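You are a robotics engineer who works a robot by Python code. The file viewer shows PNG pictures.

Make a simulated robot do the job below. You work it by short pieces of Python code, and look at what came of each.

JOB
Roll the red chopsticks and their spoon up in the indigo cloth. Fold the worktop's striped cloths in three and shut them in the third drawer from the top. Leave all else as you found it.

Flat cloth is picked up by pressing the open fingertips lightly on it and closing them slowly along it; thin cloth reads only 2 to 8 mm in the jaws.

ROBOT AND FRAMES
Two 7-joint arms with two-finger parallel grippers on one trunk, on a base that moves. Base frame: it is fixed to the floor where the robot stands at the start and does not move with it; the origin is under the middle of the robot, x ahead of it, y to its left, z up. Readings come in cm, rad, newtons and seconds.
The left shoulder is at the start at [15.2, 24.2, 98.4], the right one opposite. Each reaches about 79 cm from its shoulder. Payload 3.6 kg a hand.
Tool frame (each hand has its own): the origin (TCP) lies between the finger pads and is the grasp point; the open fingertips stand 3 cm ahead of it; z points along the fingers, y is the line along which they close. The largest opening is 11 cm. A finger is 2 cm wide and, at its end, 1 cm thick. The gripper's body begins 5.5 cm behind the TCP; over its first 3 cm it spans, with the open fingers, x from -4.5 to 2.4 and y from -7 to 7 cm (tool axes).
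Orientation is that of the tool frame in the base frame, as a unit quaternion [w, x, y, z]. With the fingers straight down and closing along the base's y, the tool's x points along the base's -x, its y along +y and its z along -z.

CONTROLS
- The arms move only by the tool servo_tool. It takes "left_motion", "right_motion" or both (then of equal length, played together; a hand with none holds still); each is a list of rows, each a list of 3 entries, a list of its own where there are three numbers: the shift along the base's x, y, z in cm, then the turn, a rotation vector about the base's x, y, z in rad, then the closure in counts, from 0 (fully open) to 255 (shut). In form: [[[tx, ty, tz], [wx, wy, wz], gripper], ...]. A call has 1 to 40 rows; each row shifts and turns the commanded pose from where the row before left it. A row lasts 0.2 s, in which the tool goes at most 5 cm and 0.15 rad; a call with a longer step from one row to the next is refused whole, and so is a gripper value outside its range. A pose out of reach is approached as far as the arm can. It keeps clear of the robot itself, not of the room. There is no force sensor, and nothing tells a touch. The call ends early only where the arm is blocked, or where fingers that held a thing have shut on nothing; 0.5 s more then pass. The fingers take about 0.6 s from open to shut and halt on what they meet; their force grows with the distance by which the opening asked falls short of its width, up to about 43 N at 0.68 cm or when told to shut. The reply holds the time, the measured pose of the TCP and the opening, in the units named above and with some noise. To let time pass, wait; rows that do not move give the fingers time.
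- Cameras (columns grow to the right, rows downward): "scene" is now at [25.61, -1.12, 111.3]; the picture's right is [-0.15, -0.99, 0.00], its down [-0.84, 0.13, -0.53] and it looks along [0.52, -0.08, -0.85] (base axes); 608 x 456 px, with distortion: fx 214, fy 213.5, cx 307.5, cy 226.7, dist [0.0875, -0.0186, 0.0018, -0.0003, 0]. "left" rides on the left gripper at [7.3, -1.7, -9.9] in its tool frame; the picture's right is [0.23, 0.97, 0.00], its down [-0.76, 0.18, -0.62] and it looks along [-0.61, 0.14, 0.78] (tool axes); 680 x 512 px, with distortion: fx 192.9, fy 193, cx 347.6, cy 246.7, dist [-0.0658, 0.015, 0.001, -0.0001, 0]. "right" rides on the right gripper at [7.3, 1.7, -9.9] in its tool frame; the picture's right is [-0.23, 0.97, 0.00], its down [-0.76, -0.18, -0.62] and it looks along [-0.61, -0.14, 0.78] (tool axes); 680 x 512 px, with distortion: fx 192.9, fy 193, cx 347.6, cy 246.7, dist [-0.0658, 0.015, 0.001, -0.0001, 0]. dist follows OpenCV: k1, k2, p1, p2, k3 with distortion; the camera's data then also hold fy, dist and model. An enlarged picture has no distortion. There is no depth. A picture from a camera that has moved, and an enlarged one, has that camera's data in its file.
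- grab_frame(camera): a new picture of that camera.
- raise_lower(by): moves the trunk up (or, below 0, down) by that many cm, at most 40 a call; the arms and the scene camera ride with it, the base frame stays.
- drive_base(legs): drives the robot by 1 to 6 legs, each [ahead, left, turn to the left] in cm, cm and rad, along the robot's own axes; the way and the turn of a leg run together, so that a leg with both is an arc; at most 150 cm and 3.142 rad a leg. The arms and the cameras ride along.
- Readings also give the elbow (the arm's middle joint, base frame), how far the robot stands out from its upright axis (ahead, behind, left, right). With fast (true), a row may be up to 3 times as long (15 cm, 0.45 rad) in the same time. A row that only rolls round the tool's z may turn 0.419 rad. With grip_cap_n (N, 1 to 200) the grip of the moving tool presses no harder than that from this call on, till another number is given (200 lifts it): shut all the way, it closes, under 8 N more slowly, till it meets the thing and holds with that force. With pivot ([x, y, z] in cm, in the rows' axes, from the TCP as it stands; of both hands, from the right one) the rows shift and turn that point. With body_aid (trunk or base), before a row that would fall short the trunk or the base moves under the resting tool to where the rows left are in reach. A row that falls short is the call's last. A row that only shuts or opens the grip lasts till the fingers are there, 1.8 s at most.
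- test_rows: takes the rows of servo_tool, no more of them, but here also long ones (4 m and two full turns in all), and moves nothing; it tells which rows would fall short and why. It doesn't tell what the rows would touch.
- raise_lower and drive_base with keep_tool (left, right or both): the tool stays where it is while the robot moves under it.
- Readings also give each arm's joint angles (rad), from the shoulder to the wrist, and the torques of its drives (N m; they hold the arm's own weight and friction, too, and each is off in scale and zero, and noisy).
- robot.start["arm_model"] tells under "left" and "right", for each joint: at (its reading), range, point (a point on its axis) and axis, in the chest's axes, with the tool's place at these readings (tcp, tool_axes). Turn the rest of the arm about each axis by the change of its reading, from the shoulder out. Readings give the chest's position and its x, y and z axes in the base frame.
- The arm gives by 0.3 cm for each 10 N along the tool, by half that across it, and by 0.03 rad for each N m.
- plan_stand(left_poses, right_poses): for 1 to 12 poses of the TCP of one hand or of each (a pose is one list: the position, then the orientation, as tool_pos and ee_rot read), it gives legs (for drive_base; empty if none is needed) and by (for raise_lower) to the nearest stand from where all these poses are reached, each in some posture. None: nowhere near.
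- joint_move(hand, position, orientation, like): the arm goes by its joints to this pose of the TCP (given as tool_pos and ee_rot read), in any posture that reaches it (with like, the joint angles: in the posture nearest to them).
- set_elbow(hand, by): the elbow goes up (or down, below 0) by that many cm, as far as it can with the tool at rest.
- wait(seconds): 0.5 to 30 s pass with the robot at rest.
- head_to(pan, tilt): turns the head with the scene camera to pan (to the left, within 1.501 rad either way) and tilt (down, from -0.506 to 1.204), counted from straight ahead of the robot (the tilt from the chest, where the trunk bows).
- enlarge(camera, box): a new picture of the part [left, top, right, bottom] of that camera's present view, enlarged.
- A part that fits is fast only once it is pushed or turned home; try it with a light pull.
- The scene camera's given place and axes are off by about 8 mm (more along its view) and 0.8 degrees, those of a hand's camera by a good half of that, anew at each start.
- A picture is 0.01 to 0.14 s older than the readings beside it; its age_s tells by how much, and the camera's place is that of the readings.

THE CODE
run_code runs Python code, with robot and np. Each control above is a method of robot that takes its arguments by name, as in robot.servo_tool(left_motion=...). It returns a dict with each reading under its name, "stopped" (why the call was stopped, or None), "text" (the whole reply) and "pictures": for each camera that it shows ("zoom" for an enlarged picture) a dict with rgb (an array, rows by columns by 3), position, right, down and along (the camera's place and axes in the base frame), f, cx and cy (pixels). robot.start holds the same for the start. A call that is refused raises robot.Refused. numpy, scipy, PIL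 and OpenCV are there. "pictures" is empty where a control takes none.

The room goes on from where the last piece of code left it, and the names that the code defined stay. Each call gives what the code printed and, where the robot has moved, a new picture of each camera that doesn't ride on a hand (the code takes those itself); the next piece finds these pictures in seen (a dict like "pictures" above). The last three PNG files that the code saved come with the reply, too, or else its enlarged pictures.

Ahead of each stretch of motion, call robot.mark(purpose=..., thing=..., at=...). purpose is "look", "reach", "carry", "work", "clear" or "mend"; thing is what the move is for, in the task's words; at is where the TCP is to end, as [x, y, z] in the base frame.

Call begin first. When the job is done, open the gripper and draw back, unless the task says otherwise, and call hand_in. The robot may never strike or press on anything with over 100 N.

Request:
begin()

```text
The code runs in /workdir/runs/start0.
time_s: 0.0
left_tool_pos: [49.1, 29.16, 98.74]
left_ee_rot: [0.004, -0.001, 1.0, 0.0]
left_gripper_width: 11.0
left_joint angles: [2.606, 1.035, -1.737, 1.923, 2.859, -2.299, 1.761]
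left_joint torques: [10.27, -4.09, 5.75, -2.34, -0.04, 0.0, -0.05]
left_elbow: [30.09, 49.49, 109.28]
right_tool_pos: [44.67, -12.65, 103.41]
right_ee_rot: [-0.003, -0.003, 1.0, -0.003]
right_gripper_width: 11.0
right_joint angles: [2.644, 0.604, -1.58, 1.897, -1.656, 2.169, -2.553]
right_joint torques: [10.65, -1.3, 4.27, -2.35, 0.1, -0.27, 0.37]
right_elbow: [36.29, -39.49, 115.91]
trunk travel left (down, up): [-10.5, 65.8]
robot x, y, heading: [-0.02, 0.01, 0.001]
stands out: [54.0, 27.0, 56.0, 45.0]
chest position: [13.45, 0.01, 99.15]
chest axes: [[0.9282, 0.0, -0.3721], [0.0, 1.0, -0.0001], [0.3721, 0.0001, 0.9282]]
head pan, tilt: [-0.154, 1.016]
at 0 s; pictures: scene
```

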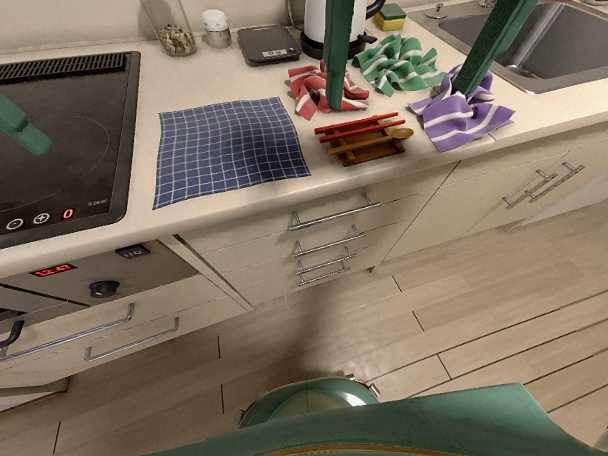

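```python
import numpy as np, cv2, json
from PIL import Image
print(robot.start.keys())
print(robot.start['text'] if 'text' in robot.start else '')
print(robot.start['arm_model'])
p=robot.start['pictures']['scene']
print({k:(v if k!='rgb' else v.shape) for k,v in p.items()})
def save(p,name,scale=1):
    im=Image.fromarray(p['rgb'])
    if scale!=1: im=im.resize((int(im.width*scale),int(im.height*scale)),Image.LANCZOS)
    im.save(name)
r=robot.enlarge(camera='scene',box=[280,20,530,200])
z1=r['pictures']['zoom']; print({k:(v if k!='rgb' else v.shape) for k,v in z1.items()})
save(z1,'z1.png')
r=robot.enlarge(camera='scene',box=[130,70,340,230])
z2=r['pictures']['zoom']; save(z2,'z2.png')
r=robot.enlarge(camera='scene',box=[230,160,450,325])
z3=r['pictures']['zoom']; save(z3,'z3.png')
```

```text
dict_keys(['stopped', 'text', 'time_s', 'left_tool_pos', 'left_ee_rot', 'left_gripper_width', 'left_joint angles', 'left_joint torques', 'left_elbow', 'right_tool_pos', 'right_ee_rot', 'right_gripper_width', 'right_joint angles', 'right_joint torques', 'right_elbow', 'trunk travel left (down, up)', 'robot x, y, heading', 'stands out', 'chest position', 'chest axes', 'head pan, tilt', 'pictures', 'arm_model'])
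time_s: 0.0
left_tool_pos: [49.1, 29.16, 98.74]
left_ee_rot: [0.004, -0.001, 1.0, 0.0]
left_gripper_width: 11.0
left_joint angles: [2.606, 1.035, -1.737, 1.923, 2.859, -2.299, 1.761]
left_joint torques: [10.27, -4.09, 5.75, -2.34, -0.04, 0.0, -0.05]
left_elbow: [30.09, 49.49, 109.28]
right_tool_pos: [44.67, -12.65, 103.41]
right_ee_rot: [-0.003, -0.003, 1.0, -0.003]
right_gripper_width: 11.0
right_joint angles: [2.644, 0.604, -1.58, 1.897, -1.656, 2.169, -2.553]
right_joint torques: [10.65, -1.3, 4.27, -2.35, 0.1, -0.27, 0.37]
right_elbow: [36.29, -39.49, 115.91]
trunk travel left (down, up): [-10.5, 65.8]
robot x, y, heading: [-0.02, 0.01, 0.001]
stands out: [54.0, 27.0, 56.0, 45.0]
chest position: [13.45, 0.01, 99.15]
chest axes: [[0.9282, 0.0, -0.3721], [0.0, 1.0, -0.0001], [0.3721, 0.0001, 0.9282]]
head pan, tilt: [-0.154, 1.016]
{'left': {'at': [2.60525, 1.03428, -1.73695, 1.92405, 2.85937, -2.29825, 1.76139], 'range': [[-1.15192, 2.96706], [-0.40143, 2.56563], [-2.56563, 2.56563], [0.03491, 2.51327], [-2.86234, 2.86234], [-2.86234, 2.86234], [-3.00197, 3.00197]], 'point': [[1.92, 17.36, 0.01], [1.92, 24.16, 0.01], [4.36, 32.21, 4.12], [11.73, 49.51, 15.6], [17.16, 44.25, 21.63], [25.96, 29.17, 30.5], [28.04, 29.17, 25.41]], 'axis': [[0.0, -1.0, -0.0001], [-0.86, -0.0001, 0.5103], [-0.2608, -0.8595, -0.4396], [0.7757, 0.0846, -0.6255], [-0.4491, 0.7703, -0.4527], [-0.9766, 0.1626, 0.1405], [-0.3789, 0.0006, 0.9254]], 'slides': [False, False, False, False, False, False, False], 'tcp': [33.16, 29.16, 12.91], 'tool_axes': [[-0.9254, -0.0021, -0.3789], [-0.0017, 1.0, -0.0013], [0.3789, -0.0006, -0.9254]]}, 'right': {'at': [2.64365, 0.60301, -1.5804, 1.89805, -1.65684, 2.16997, -2.55394], 'range': [[-1.15192, 2.96706], [-0.40143, 2.56563], [-2.56563, 2.56563], [0.03491,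 2.51327], [-2.86234, 2.86234], [-2.86234, 2.86234], [-3.00197, 3.00197]], 'point': [[1.92, -17.38, 0.01], [1.92, -24.18, 0.01], [5.6, -29.49, 6.78], [14.99, -39.47, 24.03], [17.61, -31.4, 28.66], [20.31, -12.56, 33.26], [22.33, -12.59, 28.15]], 'axis': [[0.0, -1.0, -0.0001], [0.8789, 0.0001, -0.477], [0.3929, -0.5672, 0.7239], [-0.8763, 0.0078, 0.4817], [0.1378, 0.9622, 0.2351], [-0.2641, 0.7157, -0.6466], [0.3683, -0.0051, -0.9297]], 'slides': [False, False, False, False, False, False, False], 'tcp': [27.31, -12.65, 15.6], 'tool_axes': [[-0.9297, -0.005, -0.3683], [-0.0028, 1.0, -0.0066], [0.3683, -0.0051, -0.9297]]}}
{'position': array([ 25.61,  -1.12, 111.3 ]), 'right': array([-1.525e-01, -9.883e-01,  2.000e-04]), 'down': array([-0.8401,  0.1295, -0.5268]), 'along': array([ 0.5206, -0.0805, -0.85  ]), 'f': 214.0, 'cx': 307.5, 'cy': 226.7, 'fy': 213.5, 'dist': array([ 0.0875, -0.0186,  0.0018, -0.0003,  0.    ]), 'model': 'radial', 'age_s': 0.031, 'rgb': (456, 608, 3)}
{'position': array([ 25.61,  -1.12, 111.3 ]), 'right': array([-1.525e-01, -9.883e-01,  2.000e-04]), 'down': array([-0.8401,  0.1295, -0.5268]), 'along': array([ 0.5206, -0.0805, -0.85  ]), 'f': 551.0, 'cx': 70.5, 'cy': 512.2, 'age_s': 0.031, 'rgb': (454, 608, 3)}
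at 0 s; pictures: z1.png, z2.png, z3.png
```

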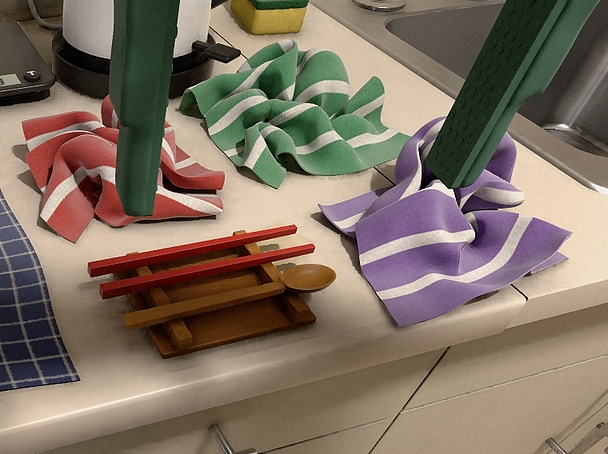

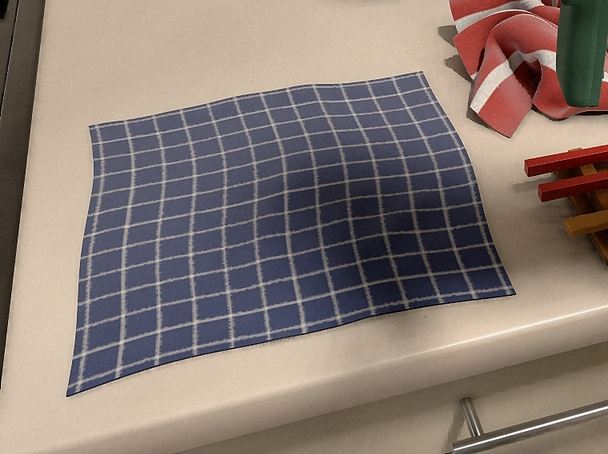

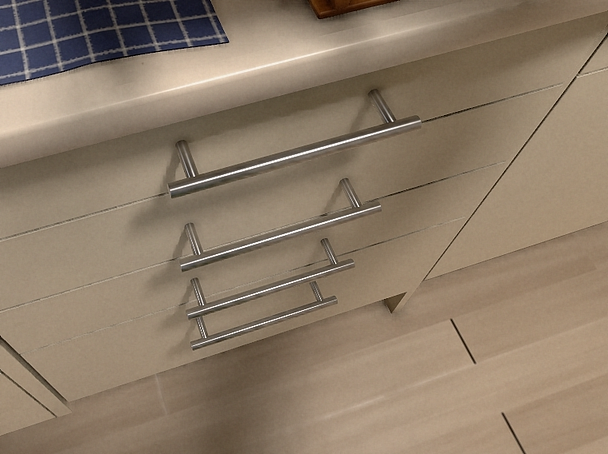

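```python
rl=robot.grab_frame(camera='left'); L0=rl['pictures']['left']; save(L0,'l0.png',1.6)
rr=robot.grab_frame(camera='right'); R0=rr['pictures']['right']; save(R0,'r0.png',1.6)
S0=robot.grab_frame(camera='scene')['pictures']['scene']; save(S0,'s0.png',2)
for p in (L0,R0): print({k:(v if k!='rgb' else v.shape) for k,v in p.items()})
```

```text
{'position': array([ 41.64,  27.49, 108.55]), 'right': array([-0.2293,  0.9734, -0.0015]), 'down': array([0.7572, 0.1794, 0.628 ]), 'along': array([ 0.6115,  0.1429, -0.7782]), 'f': 192.9, 'cx': 347.6, 'cy': 246.7, 'fy': 193.0, 'dist': array([-0.0658,  0.015 ,  0.001 , -0.0001,  0.    ]), 'model': 'radial', 'age_s': 0.032, 'rgb': (512, 680, 3)}
{'position': array([ 37.35, -10.94, 113.35]), 'right': array([ 0.2223,  0.975 , -0.0058]), 'down': array([ 0.7656, -0.1709,  0.6203]), 'along': array([ 0.6038, -0.1423, -0.7844]), 'f': 192.9, 'cx': 347.6, 'cy': 246.7, 'fy': 193.0, 'dist': array([-0.0658,  0.015 ,  0.001 , -0.0001,  0.    ]), 'model': 'radial', 'age_s': 0.036, 'rgb': (512, 680, 3)}
at 0 s; pictures: l0.png, r0.png, s0.png
```

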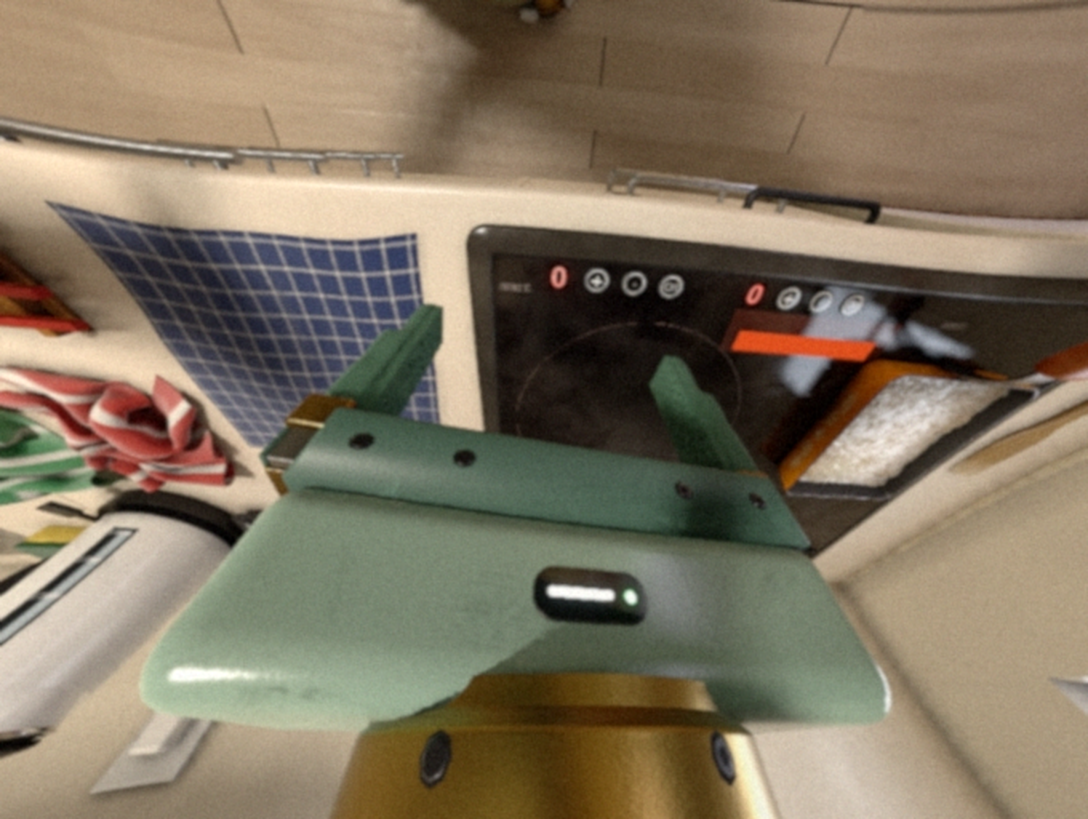

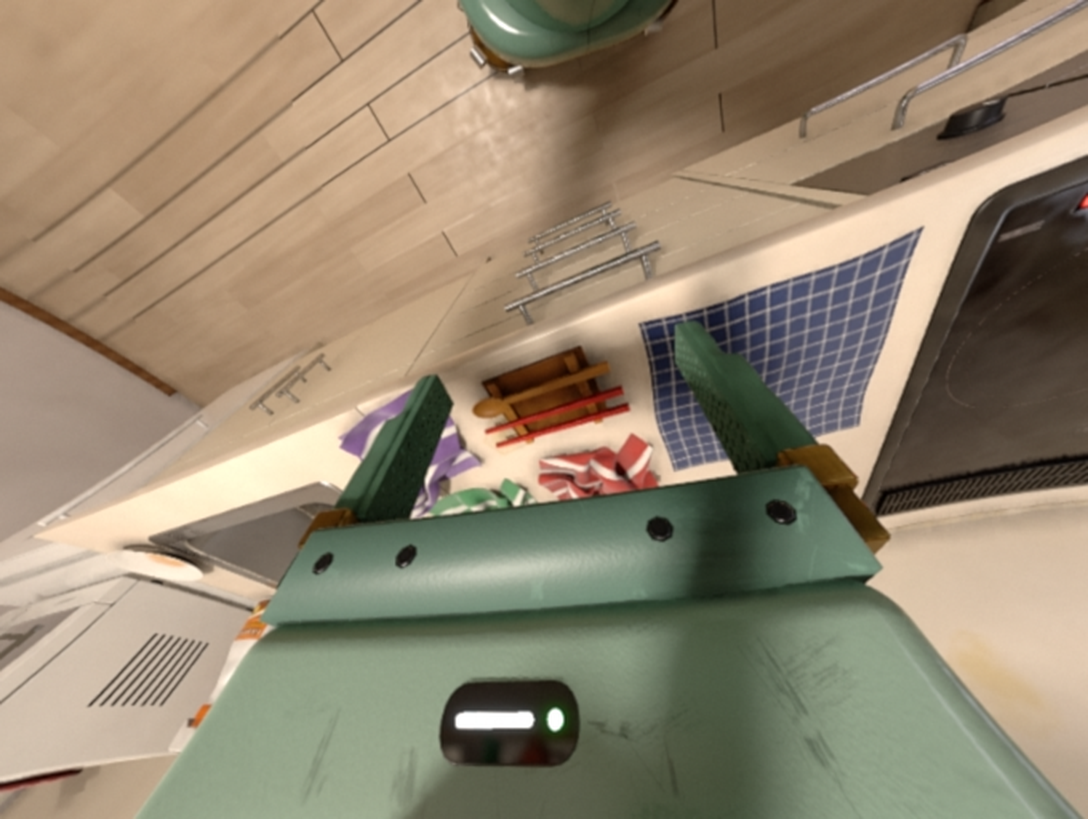

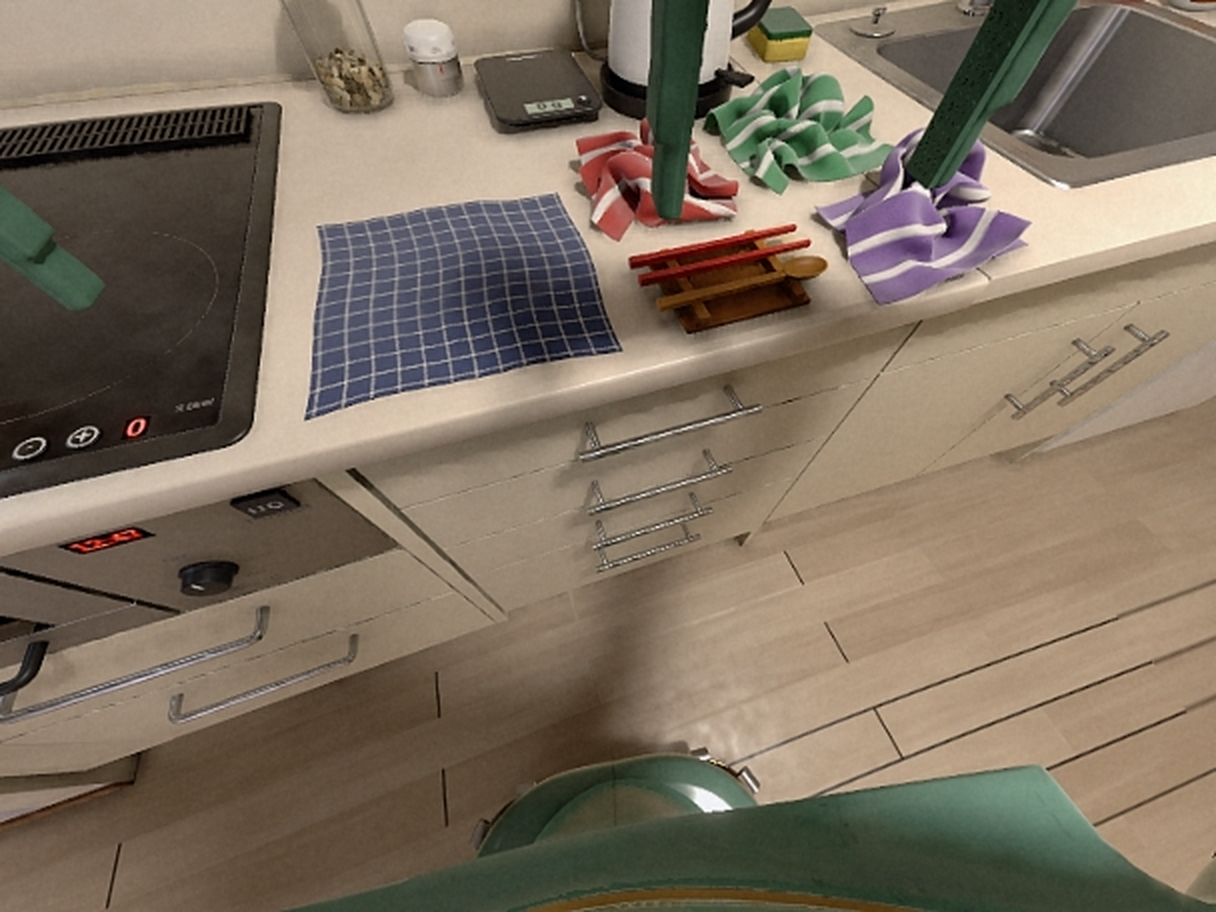

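```python
def ray(p,u,v):
    f=p['f']; fy=p.get('fy',f)
    if p.get('dist') is not None:
        K=np.array([[f,0,p['cx']],[0,fy,p['cy']],[0,0,1.]])
        xy=cv2.undistortPointsIter(np.array([[[u,v]]],float),K,np.array(p['dist'],float),None,None,(cv2.TERM_CRITERIA_COUNT|cv2.TERM_CRITERIA_EPS,100,1e-9))[0,0]
    else: xy=np.array([(u-p['cx'])/f,(v-p['cy'])/fy])
    d=xy[0]*np.array(p['right'])+xy[1]*np.array(p['down'])+np.array(p['along'])
    return np.array(p['position'],float),d/np.linalg.norm(d)
def onz(p,u,v,z):
    o,d=ray(p,u,v); return o+d*(z-o[2])/d[2]
def onx(p,u,v,x):
    o,d=ray(p,u,v); return o+d*(x-o[0])/d[0]
def tri(*obs):
    A=np.zeros((3,3));b=np.zeros(3);rs=[]
    for p,u,v in obs:
        o,d=ray(p,u,v);M=np.eye(3)-np.outer(d,d);A+=M;b+=M@o;rs.append((o,M))
    X=np.linalg.solve(A,b)
    return X.round(2),[round(float(np.linalg.norm(M@(X-o))),2) for o,M in rs]
def proj(p,X):
    X=np.atleast_2d(np.array(X,float))-np.array(p['position'])
    x=X@np.array(p['right']);y=X@np.array(p['down']);z=X@np.array(p['along'])
    x=x/z;y=y/z
    if p.get('dist') is not None:
        k1,k2,p1,p2,k3=p['dist'];r2=x*x+y*y;c=1+k1*r2+k2*r2**2+k3*r2**3
        x,y=x*c+2*p1*x*y+p2*(r2+2*x*x),y*c+p1*(r2+2*y*y)+2*p2*x*y
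    return np.stack([p['f']*x+p['cx'],p.get('fy',p['f'])*y+p['cy']],1)
def s(p,u,v,k): return (p,(u+.5)/k-.5,(v+.5)/k-.5)
print('NL',tri(s(S0,306,418,2),s(R0,923,228,1.6),s(L0,416,234,1.6)))
print('NR',tri(s(S0,622,351,2),s(R0,640,323,1.6),s(L0,47,201,1.6)))
print('FR',tri(s(S0,557,194,2),s(R0,674,470,1.6)))
print('FL',tri(s(S0,317,226,2),s(R0,859,426,1.6)))
r=robot.enlarge(camera='right',box=[280,110,450,300]); zr=r['pictures']['zoom']; save(zr,'zr.png',1.5)
r=robot.enlarge(camera='scene',box=[305,95,425,185]); zs=r['pictures']['zoom']; save(zs,'zs.png',1.5)
r=robot.enlarge(camera='left',box=[0,60,280,320]); zl=r['pictures']['zoom']; save(zl,'zl.png',1.5)
```

```text
NL (array([48.29, 18.66, 84.85]), [0.24, 0.17, 0.1])
NR (array([51.97, -5.84, 84.78]), [0.08, 0.21, 0.22])
FR (array([76.64, -2.37, 84.92]), [0.04, 0.04])
FL (array([72.41, 21.62, 85.44]), [0.09, 0.09])
at 0 s; pictures: zr.png, zs.png, zl.png
```

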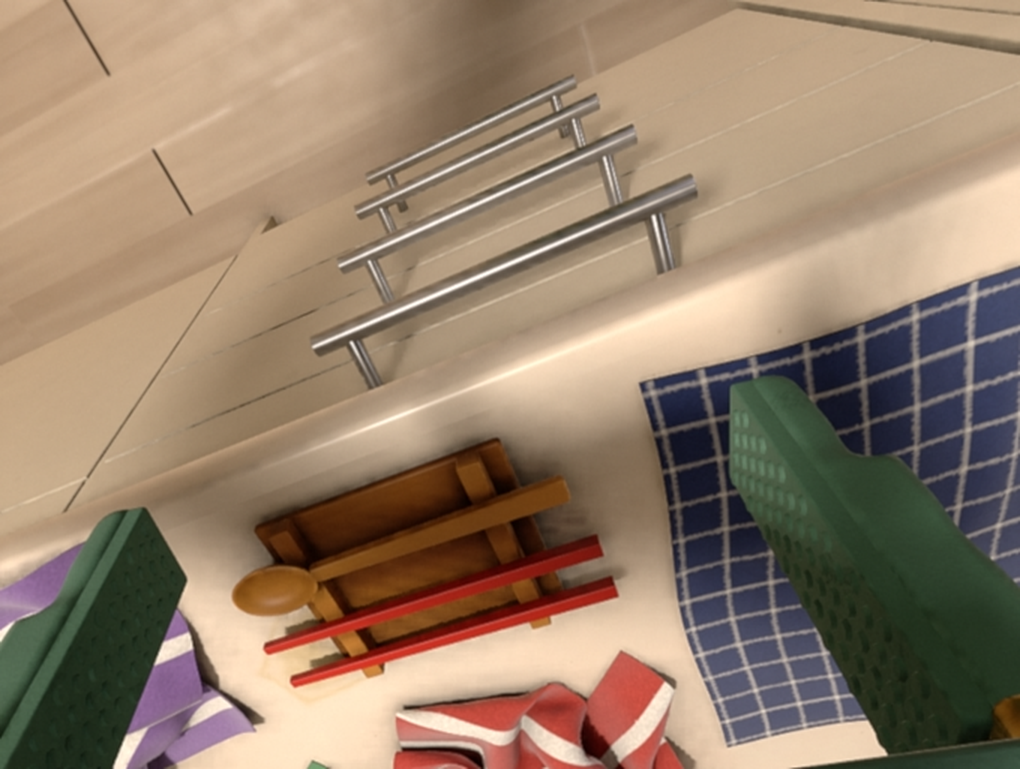

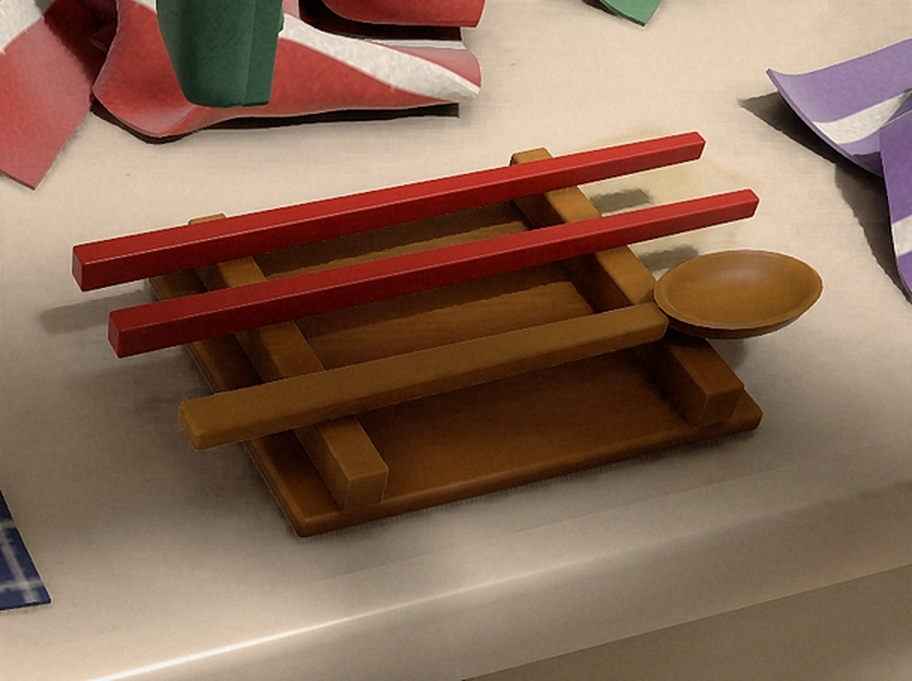

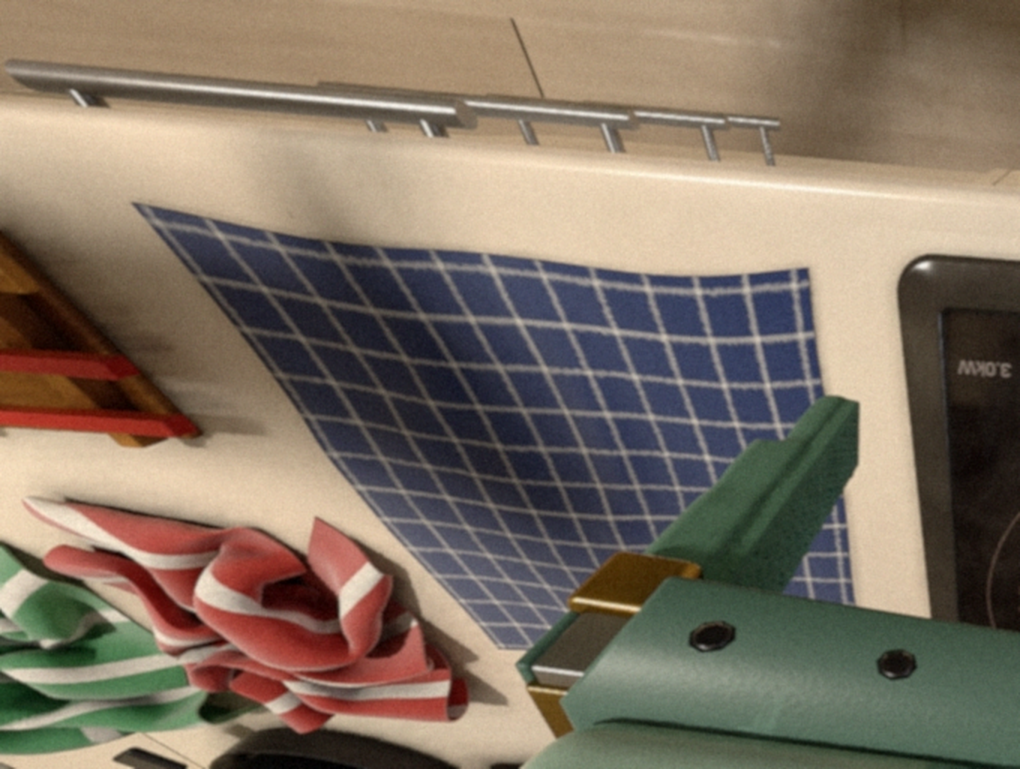

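```python
k=1.5
print('A thick',tri(s(zs,76,254,k),s(zr,616,590,k)))
print('A thin',tri(s(zs,701,137,k),s(zr,293,683,k)))
print('B thick',tri(s(zs,113,321,k),s(zr,601,548,k)))
print('B thin',tri(s(zs,754,195,k),s(zr,266,650,k)))
print('spoon end',tri(s(zs,184,417,k),s(zr,568,492,k)))
print('spoon neck',tri(s(zs,659,312,k),s(zr,313,574,k)))
print('spoon tip',tri(s(zs,823,280,k),s(zr,233,598,k)))
print('rest NL',tri(s(zs,300,530,k),s(zr,497,439,k)))
print('rest NR',tri(s(zs,762,417,k),s(zr,256,529,k)))
# handles
for nm,a,b,c in [('h1L',(170,190),(694,185),(468,113)),('h2L',(182,264),(634,133),(630,121)),('h3L',(188,313),(598,101),(722,122)),('h4L',(192,345),(575,81),(778,124))]:
    print(nm,tri((z3,*a),s(zr,*b,k),s(zl,*c,k)))
for nm,a,b in [('h1R',(420,122),(314,346)),('h2R',(380,206),(340,265)),('h3R',(353,263),(357,211)),('h4R',(336,300),(368,178))]:
    print(nm,tri((z3,*a),s(zr,*b,k)))
def topview(p,x0=40,x1=105,y0=-60,y1=35,z=85,sc=12,grid=5,name=None):
    W=int((y1-y0)*sc);H=int((x1-x0)*sc)
    yy=y1-(np.arange(W)+.5)/sc; xx=x1-(np.arange(H)+.5)/sc
    X,Y=np.meshgrid(xx,yy,indexing='ij')
    P=np.stack([X.ravel(),Y.ravel(),np.full(X.size,z)],1)
    uv=proj(p,P).astype(np.float32)
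    dep=(P-np.array(p['position']))@np.array(p['along']); uv[dep<=0.5]=-10
    im=cv2.remap(p['rgb'],uv[:,0].reshape(H,W),uv[:,1].reshape(H,W),cv2.INTER_CUBIC)
    im=np.ascontiguousarray(im)
    if grid:
        ov=im.copy()
        for x in np.arange(np.ceil(x0/grid)*grid,x1,grid):
            v=int((x1-x)*sc);cv2.line(ov,(0,v),(W,v),(0,255,255),1)
        for y in np.arange(np.ceil(y0/grid)*grid,y1,grid):
            u=int((y1-y)*sc);cv2.line(ov,(u,0),(u,H),(0,255,255),1)
        im=cv2.addWeighted(im,.72,ov,.28,0)
        for x in np.arange(np.ceil(x0/grid)*grid,x1,grid):
            cv2.putText(im,'%g'%x,(2,int((x1-x)*sc)-2),0,.45,(255,255,0),1)
        for y in np.arange(np.ceil(y0/grid)*grid,y1,grid):
            cv2.putText(im,'%g'%y,(int((y1-y)*sc)+2,12),0,.45,(255,255,0),1)
    if name: Image.fromarray(im).save(name)
    return im
topview(S0,40,115,-70,40,85,11,name='top.png');
```

```text
A thick (array([61.7 , -8.04, 86.49]), [0.01, 0.01])
A thin (array([ 65.15, -25.49,  85.83]), [0.04, 0.04])
B thick (array([59.09, -8.49, 86.44]), [0.0, 0.0])
B thin (array([ 62.63, -26.05,  85.69]), [0.0, 0.0])
spoon end (array([56.03, -9.58, 86.01]), [0.01, 0.01])
spoon neck (array([ 58.27, -21.92,  85.76]), [0.07, 0.07])
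spoon tip (array([ 58.73, -26.22,  85.88]), [0.02, 0.02])
rest NL (array([ 53.93, -12.14,  84.12]), [0.08, 0.08])
rest NR (array([ 56.33, -24.47,  83.92]), [0.04, 0.04])
h1L (array([47.97, -1.09, 74.52]), [0.23, 0.08, 0.22])
h2L (array([48.03, -1.29, 61.41]), [0.26, 0.29, 0.09])
h3L (array([47.99, -1.32, 48.46]), [0.32, 0.38, 0.11])
h4L (array([48.05, -1.34, 36.44]), [0.38, 0.48, 0.14])
h1R (array([ 51.85, -21.37,  73.83]), [0.1, 0.1])
h2R (array([ 51.48, -21.11,  61.1 ]), [0.19, 0.19])
h3R (array([ 51.15, -20.89,  48.55]), [0.28, 0.28])
h4R (array([ 51.04, -20.85,  37.16]), [0.3, 0.3])
at 0 s; pictures: top.png
```

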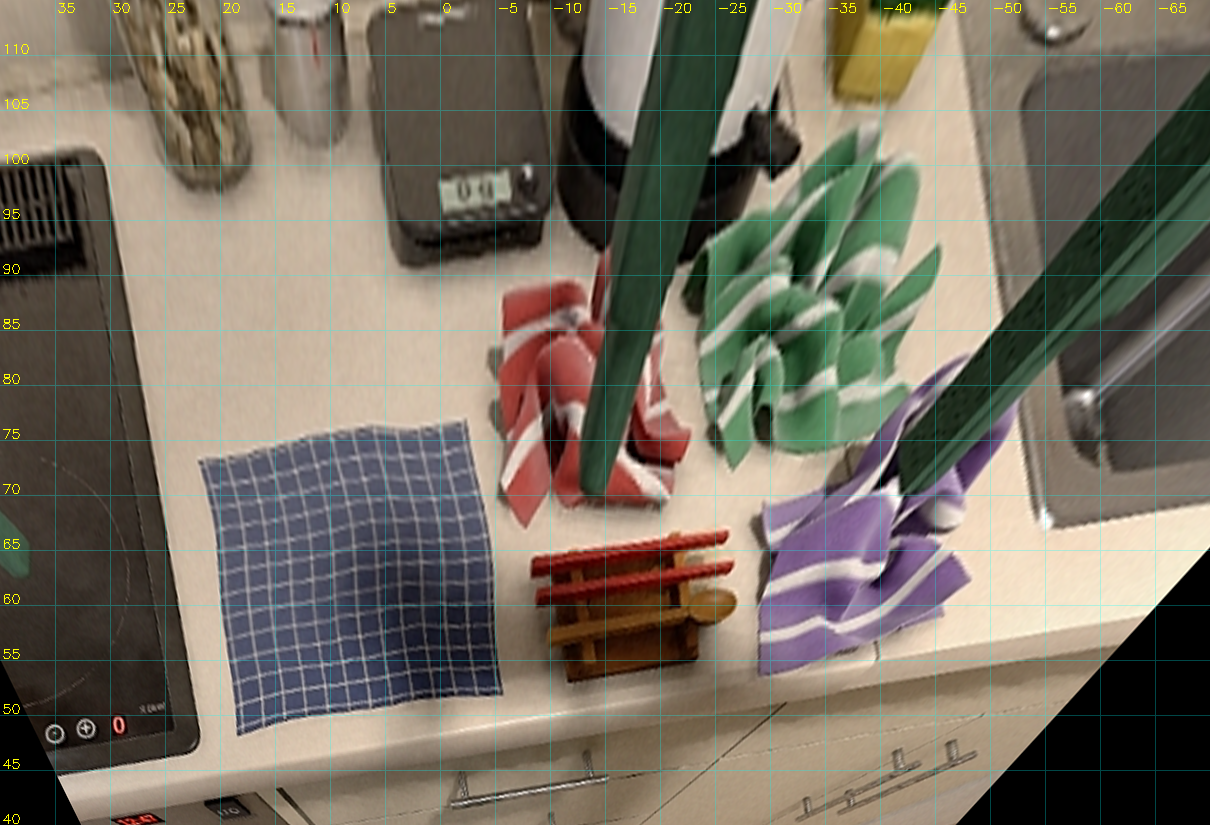

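```python
import time, os
print(os.cpu_count())
r=robot.enlarge(camera='right',box=[0,180,300,400]); save(r['pictures']['zoom'],'a.png',1.5)
r=robot.enlarge(camera='left',box=[380,110,680,380]); save(r['pictures']['zoom'],'b.png',1.5)
r=robot.enlarge(camera='scene',box=[340,0,608,200]); save(r['pictures']['zoom'],'c.png',1.7)
```

```text
2
at 0 s; pictures: a.png, b.png, c.png
```

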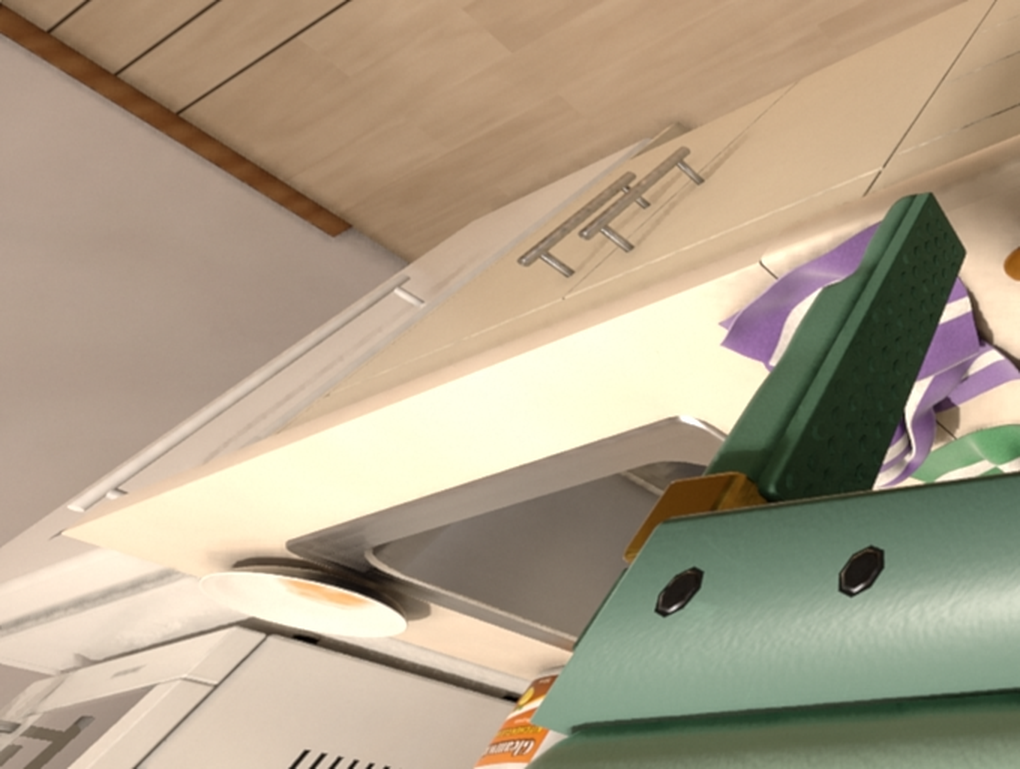

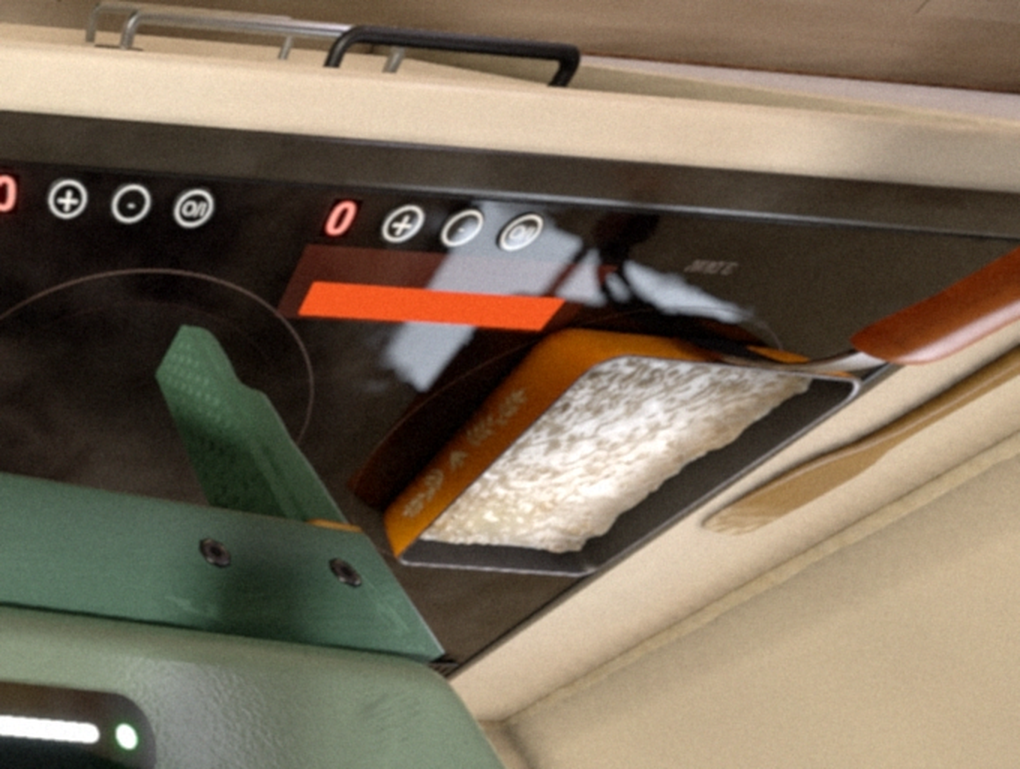

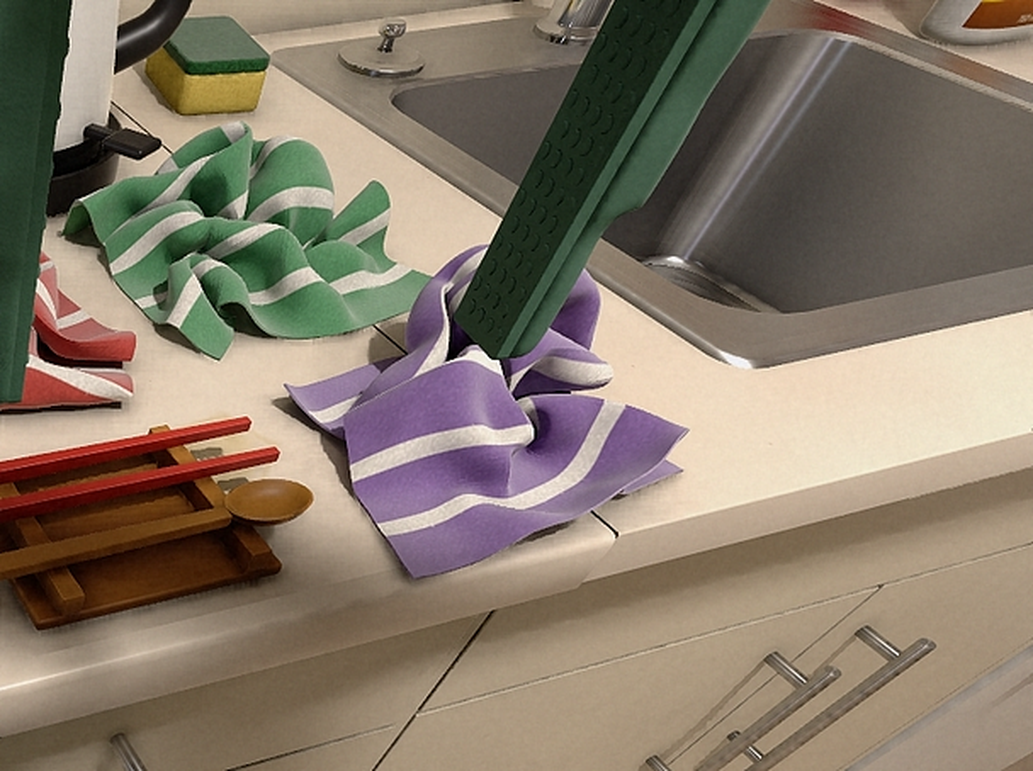

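```python
from scipy.spatial.transform import Rotation as Rot, Slerp
from scipy.optimize import least_squares
AM=robot.start['arm_model']
def q2R(q): return Rot.from_quat([q[1],q[2],q[3],q[0]]).as_matrix()
def R2q(R):
    x,y,z,w=Rot.from_matrix(R).as_quat(); return [float(w),float(x),float(y),float(z)]
def rv2R(v): return Rot.from_rotvec(v).as_matrix()
def R2rv(R): return Rot.from_matrix(R).as_rotvec()
def rod(a,t):
    K=np.array([[0,-a[2],a[1]],[a[2],0,-a[0]],[-a[1],a[0],0]]); return np.eye(3)+np.sin(t)*K+(1-np.cos(t))*K@K
def fk(h,q,chest):
    m=AM[h];R=np.eye(3);t=np.zeros(3);pts=[];axs=[]
    for i in range(7):
        a=np.array(m['axis'][i]);a=a/np.linalg.norm(a);p=np.array(m['point'][i])
        pts.append(R@p+t);axs.append(R@a)
        Ri=rod(a,q[i]-m['at'][i]); t=R@(p-Ri@p)+t; R=R@Ri
    cp,cR=chest
    return cR@(R@np.array(m['tcp'])+t)+cp, cR@R@np.array(m['tool_axes']).T, np.array(pts)@cR.T+cp, np.array(axs)@cR.T
def chest_of(r): return np.array(r['chest position'],float),np.array(r['chest axes'],float).T
st=robot.start
for h in ('left','right'):
    P,R,pts,_=fk(h,st[h+'_joint angles'],chest_of(st)); print(P.round(2),np.round(R2q(R),3),pts.round(1).tolist())
def ik(h,P,R,q0,chest,w=0.02):
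    lo,hi=np.array(AM[h]['range']).T; q0=np.clip(q0,lo+1e-3,hi-1e-3)
    def f(q):
        p,r,_,_=fk(h,q,chest); return np.r_[(p-P)/10,R2rv(r@R.T),w*(q-q0)]
    s_=least_squares(f,q0,bounds=(lo,hi)); e=f(s_.x)
    return s_.x,np.linalg.norm(e[:3])*10,np.linalg.norm(e[3:6])
# counter direction from straight edges
pts=[onz(S0,*s(S0,u,v,2)[1:],85) for u,v in [(248,440),(281,106)]]; d=pts[1]-pts[0]; print('hob edge',pts,np.arctan2(d[1],d[0]))
pts=[onz(S0,*s(S0,u,v,2)[1:],85) for u,v in [(0,497),(225,449)]]; d=pts[1]-pts[0]; print('hob front',pts,np.arctan2(d[1],d[0])+np.pi/2)
pts=[onz(z3,u,v,74) for u,v in [(170,190),(420,122)]]; d=pts[1]-pts[0]; print('handle',pts,np.arctan2(d[1],d[0])+np.pi/2)
pts=[onz(zr,*s(zr,u,v,1.5)[1:],74) for u,v in [(694,185),(314,346)]]; d=pts[1]-pts[0]; print('handle R',pts,np.arctan2(d[1],d[0])+np.pi/2)
pts=[onz(zl,*s(zl,u,v,1.5)[1:],74) for u,v in [(468,113),(10,70)]]; d=pts[1]-pts[0]; print('handle L',pts,np.arctan2(d[1],d[0])+np.pi/2)
r=robot.enlarge(camera='scene',box=[200,340,420,456]); save(r['pictures']['zoom'],'a.png',1.5)
r=robot.enlarge(camera='right',box=[250,0,470,110]); save(r['pictures']['zoom'],'b.png',1.5)
print('base front', [onz(S0,*s(S0,u,v,2)[1:],z).round(1) for u,v in [(640,755)] for z in (10,20,30)], [onz(R0,*s(R0,u,v,1.6)[1:],z).round(1) for u,v in [(580,57)] for z in (10,20,30)])
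```

```text
[49.06 29.22 98.83] [ 0.004 -0.001  1.    -0.   ] [[15.2, 17.4, 98.4], [15.2, 24.2, 98.4], [19.0, 32.2, 101.3], [30.1, 49.5, 109.3], [37.4, 44.3, 112.8], [48.9, 29.2, 117.8], [48.9, 29.2, 112.3]]
[ 44.63 -12.65 103.51] [-0.002 -0.002  1.    -0.001] [[15.2, -17.4, 98.4], [15.2, -24.2, 98.4], [21.2, -29.5, 103.4], [36.3, -39.5, 115.9], [40.5, -31.4, 119.2], [44.7, -12.6, 122.5], [44.7, -12.6, 117.0]]
hob edge [array([46.8272487 , 21.69740528, 85.        ]), array([100.14475304,  30.58876973,  85.        ])] 0.16524199468346837
hob front [array([44.53231634, 34.83068153, 85.        ]), array([46.26286771, 22.94420926, 85.        ])] 0.14457421367834078
handle [array([48.55959099, -1.0989241 , 74.        ]), array([ 51.78637252, -21.19986782,  74.        ])] 0.15917087624273263
handle R [array([48.07743037, -1.02908145, 74.        ]), array([ 51.72144931, -21.39550732,  74.        ])] 0.17704939589737734
handle L [array([47.86904837, -1.35372576, 74.        ]), array([ 51.13543177, -22.1709983 ,  74.        ])] 0.15563837696054517
base front [array([20.8, -5.1, 10. ]), array([21.3, -4.7, 20. ]), array([21.7, -4.3, 30. ])] [array([18.5, -1.5, 10. ]), array([20.4, -2.4, 20. ]), array([22.2, -3.4, 30. ])]
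at 0 s; pictures: a.png, b.png
```

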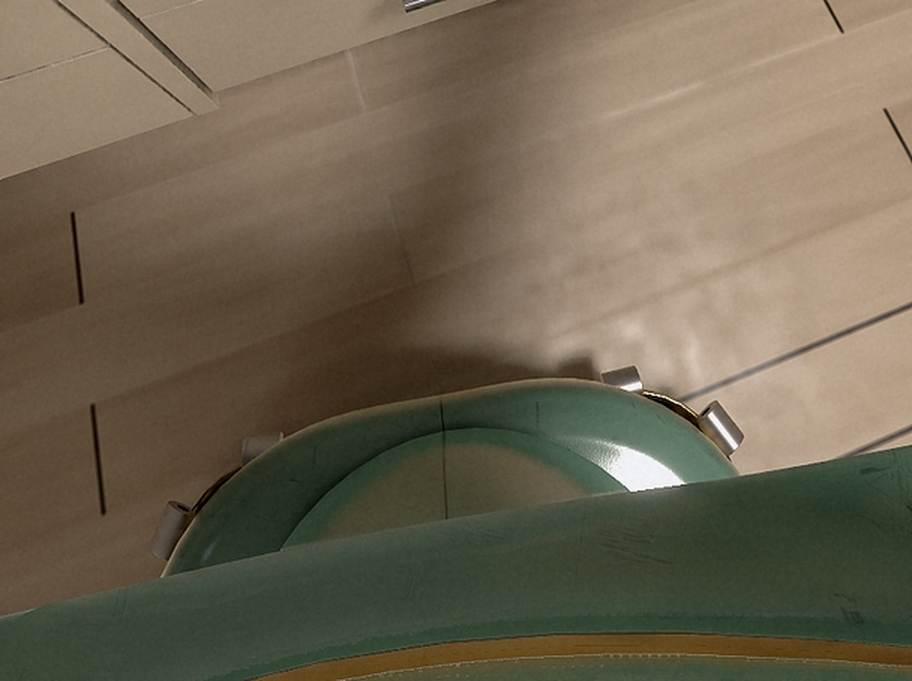

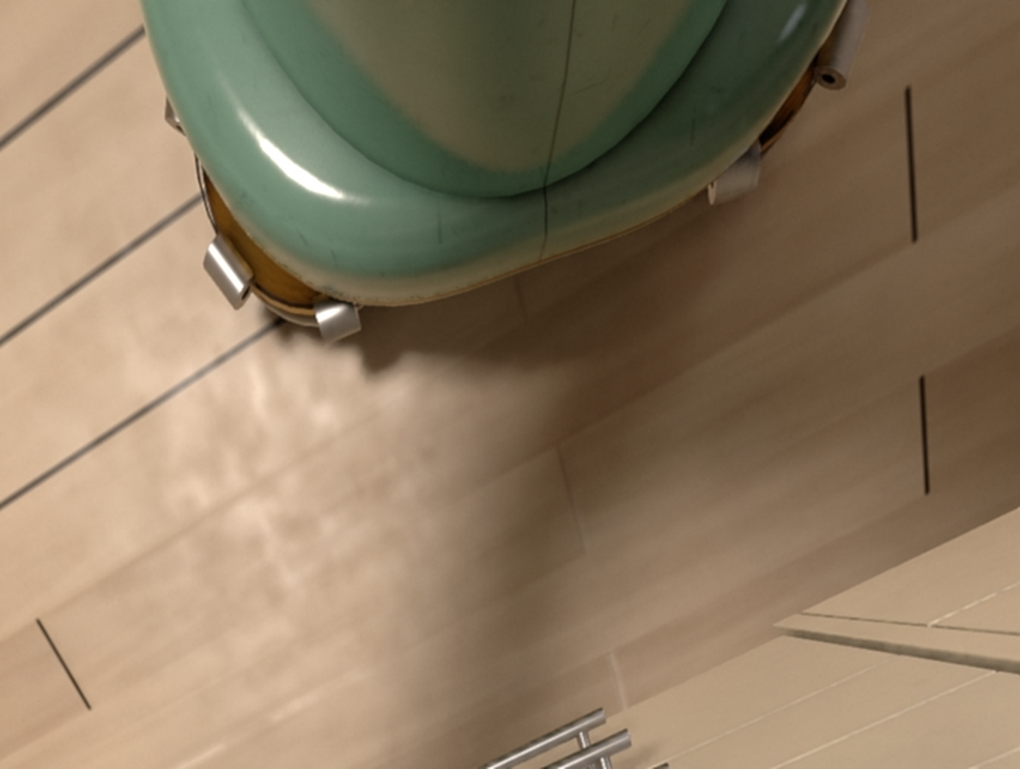

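```python
TH=0.162
Rz=lambda a: rod(np.array([0,0,1.]),a); Ry=lambda a: rod(np.array([0,1.,0]),a); Rx=lambda a: rod(np.array([1.,0,0]),a)
RC=Rz(TH)
def W(u,v=None,z=None):
    return RC@(np.array(u,float) if v is None else np.array([u,v,z],float))
def C(P): return RC.T@np.array(P,float)
Rdown=np.diag([-1.,1,-1])
D=np.pi/180
def ori(yaw=0,fwd=0,side=0):
    """fingers down, yaw about up (deg); fwd>0: fingers point forward (+u); side>0: fingers point to the left (+v)"""
    return RC@Ry(-fwd*D)@Rx(side*D)@Rz(yaw*D)@Rdown
print(C([48.29,18.66,85]),C([51.97,-5.84,85]),C([76.64,-2.37,85]),C([72.9,21.7,85]))
ch0=chest_of(st)
def chest_at(u,v,dz=0,yaw=0):
    Rb=Rz(TH+yaw); return W(u,v,0)+Rb@ch0[0]+[0,0,dz], Rb@ch0[1]
rng=np.random.default_rng(0)
def allik(h,P,R,chest,n=24):
    lo,hi=np.array(AM[h]['range']).T; out=[]
    for i in range(n):
        q0=np.array(st[h+'_joint angles']); q0[4:]=rng.uniform(lo[4:],hi[4:])
        q,e,er=ik(h,P,R,q0,chest,w=0.003)
        if e<.2 and er<.01 and not any(np.abs(q[4:]-o[4:]).max()<.8 for o in out): out.append(q)
    return out
ch=chest_at(8,-4)
for h,sg in (('right',-1),('left',1)):
  for P,o in [((58,-2+sg*6,88),(-sg*90,0,0)),((58,-2+sg*6,88),(0,0,0)),((52,-2+sg*9,88),(0,40,0)),((62,-2+sg*9,88),(0,-30,0)),((75,-2+sg*9,88),(0,0,0)),((86,-2+sg*6,88),(-sg*90,30,0))]:
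    print(h,P,o)
    for q in allik(h,W(P),ori(*o),ch): print('    ',q.round(2),fk(h,q,ch)[2][3].round(0))
```

```text
[50.66743831 10.62687136 85.        ] [ 50.34759251 -14.14589794  85.        ] [ 75.25426455 -14.70041385  85.        ] [75.44554025  9.65766312 85.        ]
right (58, -8, 88) (90, 0, 0)
     [ 2.13  0.36 -1.49  1.84 -2.06  2.04  2.38] [ 58. -27. 104.]
     [ 2.97 -0.04 -2.49  1.84 -0.66  1.01  2.15] [ 45. -18. 124.]
     [ 1.94  0.33 -1.28  1.84  2.51 -2.34  0.82] [ 59. -26.  99.]
     [ 2.84  0.1  -2.32  1.84  2.78 -1.14 -0.18] [ 49. -22. 121.]
     [ 1.77  0.26 -1.08  1.84 -2.86  2.78  1.87] [ 59. -24.  94.]
right (58, -8, 88) (0, 0, 0)
     [ 2.49  0.31 -1.91  1.84 -1.56  1.55 -2.22] [ 55. -27. 113.]
     [ 2.74  0.19 -2.2   1.84  2.65 -1.25  1.55] [ 51. -24. 119.]
     [ 2.97 -0.04 -2.49  1.84 -0.66  1.01 -2.56] [ 45. -18. 124.]
right (52, -11, 88) (0, 40, 0)
     [ 2.45  0.35 -1.77  2.51 -2.5   1.9  -1.57] [ 55. -28. 113.]
     [ 2.97  0.14 -2.14  2.51  1.66 -1.19  2.67] [ 45. -23. 124.]
     [ 2.35  0.36 -1.69  2.51  1.91 -2.05  2.84] [ 56. -28. 110.]
right (62, -11, 88) (0, -30, 0)
     [ 2.47  0.13 -2.26  1.28 -1.11  1.94 -3.  ] [ 55. -21. 112.]
     [ 2.61 -0.02 -2.57  1.28 -2.75 -1.84  1.14] [ 53. -18. 116.]
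right (75, -11, 88) (0, 0, 0)
     [ 2.16  0.17 -1.66  1.02  2.44 -2.    1.51] [ 58. -22. 105.]
     [ 2.31  0.13 -1.98  1.02 -1.63  1.78 -2.9 ] [ 57. -21. 108.]
     [ 1.89  0.12 -1.11  1.02 -2.84  2.48  3.  ] [ 59. -20.  98.]
right (86, -8, 88) (90, 30, 0)
     [ 2.29 -0.03 -2.13  0.83  2.16 -1.22 -0.39] [ 56. -16. 107.]
     [ 2.2   0.02 -1.89  0.83 -1.95  1.35  2.05] [ 57. -17. 105.]
     [ 1.67 -0.22 -0.4   0.83  2.62  1.97  1.37] [ 56. -11.  93.]
     [ 2.42 -0.16 -2.56  0.83 -1.08  1.01  2.03] [ 54. -13. 110.]
     [ 1.84 -0.03 -1.01  0.83  1.31 -1.81 -0.31] [ 58. -16.  97.]
left (58, 4, 88) (-90, 0, 0)
     [ 2.97  0.08 -2.51  1.92 -0.78  1.01  2.17] [ 38.  28. 124.]
     [ 2.72  0.33 -2.19  1.92  2.58 -1.31 -0.01] [ 41.  35. 118.]
     [ 2.03  0.47 -1.38  1.92 -2.2   2.19  2.27] [ 46.  40. 101.]
left (58, 4, 88) (0, 0, 0)
     [ 2.53  0.42 -1.96  1.92 -1.56  1.54 -2.27] [ 43.  38. 114.]
     [ 2.32  0.48 -1.72  1.92  2.45 -1.79  1.96] [ 45.  40. 109.]
left (52, 7, 88) (0, 40, 0)
left (62, 7, 88) (0, -30, 0)
     [ 2.63  0.08 -2.57  1.36 -2.83 -1.83  1.12] [ 45.  29. 116.]
     [ 2.43  0.28 -2.16  1.36 -1.28  2.01 -3.  ] [ 46.  34. 111.]
left (75, 7, 88) (0, 0, 0)
     [ 2.32  0.24 -1.97  1.11 -1.66  1.77 -2.92] [ 48.  33. 109.]
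     [ 2.3   0.25 -1.93  1.11  2.56 -1.8   1.34] [ 48.  33. 108.]
     [ 1.89  0.23 -1.12  1.11 -2.82  2.5   2.97] [49. 33. 98.]
left (86, 4, 88) (-90, 30, 0)
     [ 2.14  0.16 -1.73  0.95 -2.15  1.43  2.01] [ 50.  31. 104.]
     [ 1.79  0.07 -0.94  0.95  1.31 -1.88 -0.31] [50. 29. 95.]
     [ 2.42  0.   -2.42  0.95 -1.32  1.02  2.08] [ 48.  27. 110.]
     [ 2.38  0.04 -2.31  0.95  2.26 -1.08 -0.47] [ 49.  28. 110.]
     [ 1.68 -0.04 -0.61  0.95  2.86  2.01  1.42] [50. 26. 92.]
at 0 s; pictures: none, as the robot has not moved
```

```python
state={'r':robot.start}
CMD={}; GR={'left':0,'right':0}
def sync(r=None,hands=('left','right')):
    r=r or state['r']
    for h in hands: CMD[h]=[np.array(r[h+'_tool_pos'],float),q2R(r[h+'_ee_rot'])]
def upd(r):
    state['r']=r; return r
def show(r=None):
    r=r or state['r']
    print('t',r['time_s'],'stopped',r['stopped'])
    for h in ('left','right'):
        P=np.array(r[h+'_tool_pos']);R=q2R(r[h+'_ee_rot'])
        print(' ',h,'uvz',C(P).round(2),'err',C(P-CMD[h][0]).round(2),'rot',C(R2rv(R@CMD[h][1].T)).round(3),'w',r[h+'_gripper_width'],'q',np.round(r[h+'_joint angles'],2).tolist(),'tau',r[h+'_joint torques'])
PIC={}
def grab(cam,name=None,scale=1.6):
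    r=robot.grab_frame(camera=cam); p=r['pictures'][cam]; p['rd']={k:v for k,v in r.items() if k not in('pictures','text')}
    if name: PIC[name]=p; 
    if name and scale: save(p,name+'.png',scale)
    return p
def zoom(cam,box,name=None,scale=1.5):
    r=robot.enlarge(camera=cam,box=[int(round(b)) for b in box]); p=r['pictures']['zoom']; p['rd']={k:v for k,v in r.items() if k not in('pictures','text')}; p['cam']=cam
    if name: PIC[name]=p
    if name and scale: save(p,name+'.png',scale)
    return p
def zoom_at(cam,Pc,half,name=None,scale=1.5):
    p=grab(cam); uv=proj(p,W(Pc))[0]; Hh,Ww=p['rgb'].shape[:2]
    hw=half;hh=half*.75
    cu=np.clip(uv[0],hw,Ww-hw);cv_=np.clip(uv[1],hh,Hh-hh)
    return zoom(cam,[cu-hw,cv_-hh,cu+hw,cv_+hh],name,scale)
sync()
robot.mark(purpose='reach',thing='red chopsticks',at=[61.0,-14.0,88.0])
r=upd(robot.drive_base(legs=[[8.3,-3.3,0.162]])); sync(); print(r['text'])
S1=grab('scene','S1',2); L1=grab('left','L1'); R1=grab('right','R1')
```

```text
time_s: 2.1
left_tool_pos: [52.39, 34.11, 98.76]
left_ee_rot: [0.004, -0.082, 0.997, 0.0]
left_gripper_width: 11.0
left_joint angles: [2.606, 1.035, -1.737, 1.923, 2.859, -2.299, 1.761]
left_joint torques: [9.91, -4.11, 5.59, -2.61, -0.13, 0.07, -0.08]
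left_elbow: [30.4, 51.09, 109.28]
right_tool_pos: [54.73, -7.88, 103.43]
right_ee_rot: [-0.002, -0.083, 0.997, -0.003]
right_gripper_width: 11.0
right_joint angles: [2.644, 0.602, -1.581, 1.897, -1.656, 2.169, -2.555]
right_joint torques: [10.13, -0.87, 4.28, -2.26, 0.08, -0.31, 0.4]
right_elbow: [50.8, -35.7, 115.91]
trunk travel left (down, up): [-10.5, 65.8]
robot x, y, heading: [8.34, -2.62, 0.159]
stands out: [54.0, 33.0, 56.0, 45.0]
chest position: [21.88, -0.44, 99.17]
chest axes: [[0.9163, 0.1491, -0.3718], [-0.1607, 0.987, -0.0002], [0.367, 0.0599, 0.9283]]
head pan, tilt: [-0.154, 1.016]
at 2 s; pictures: scene, S1.png, L1.png, R1.png
```

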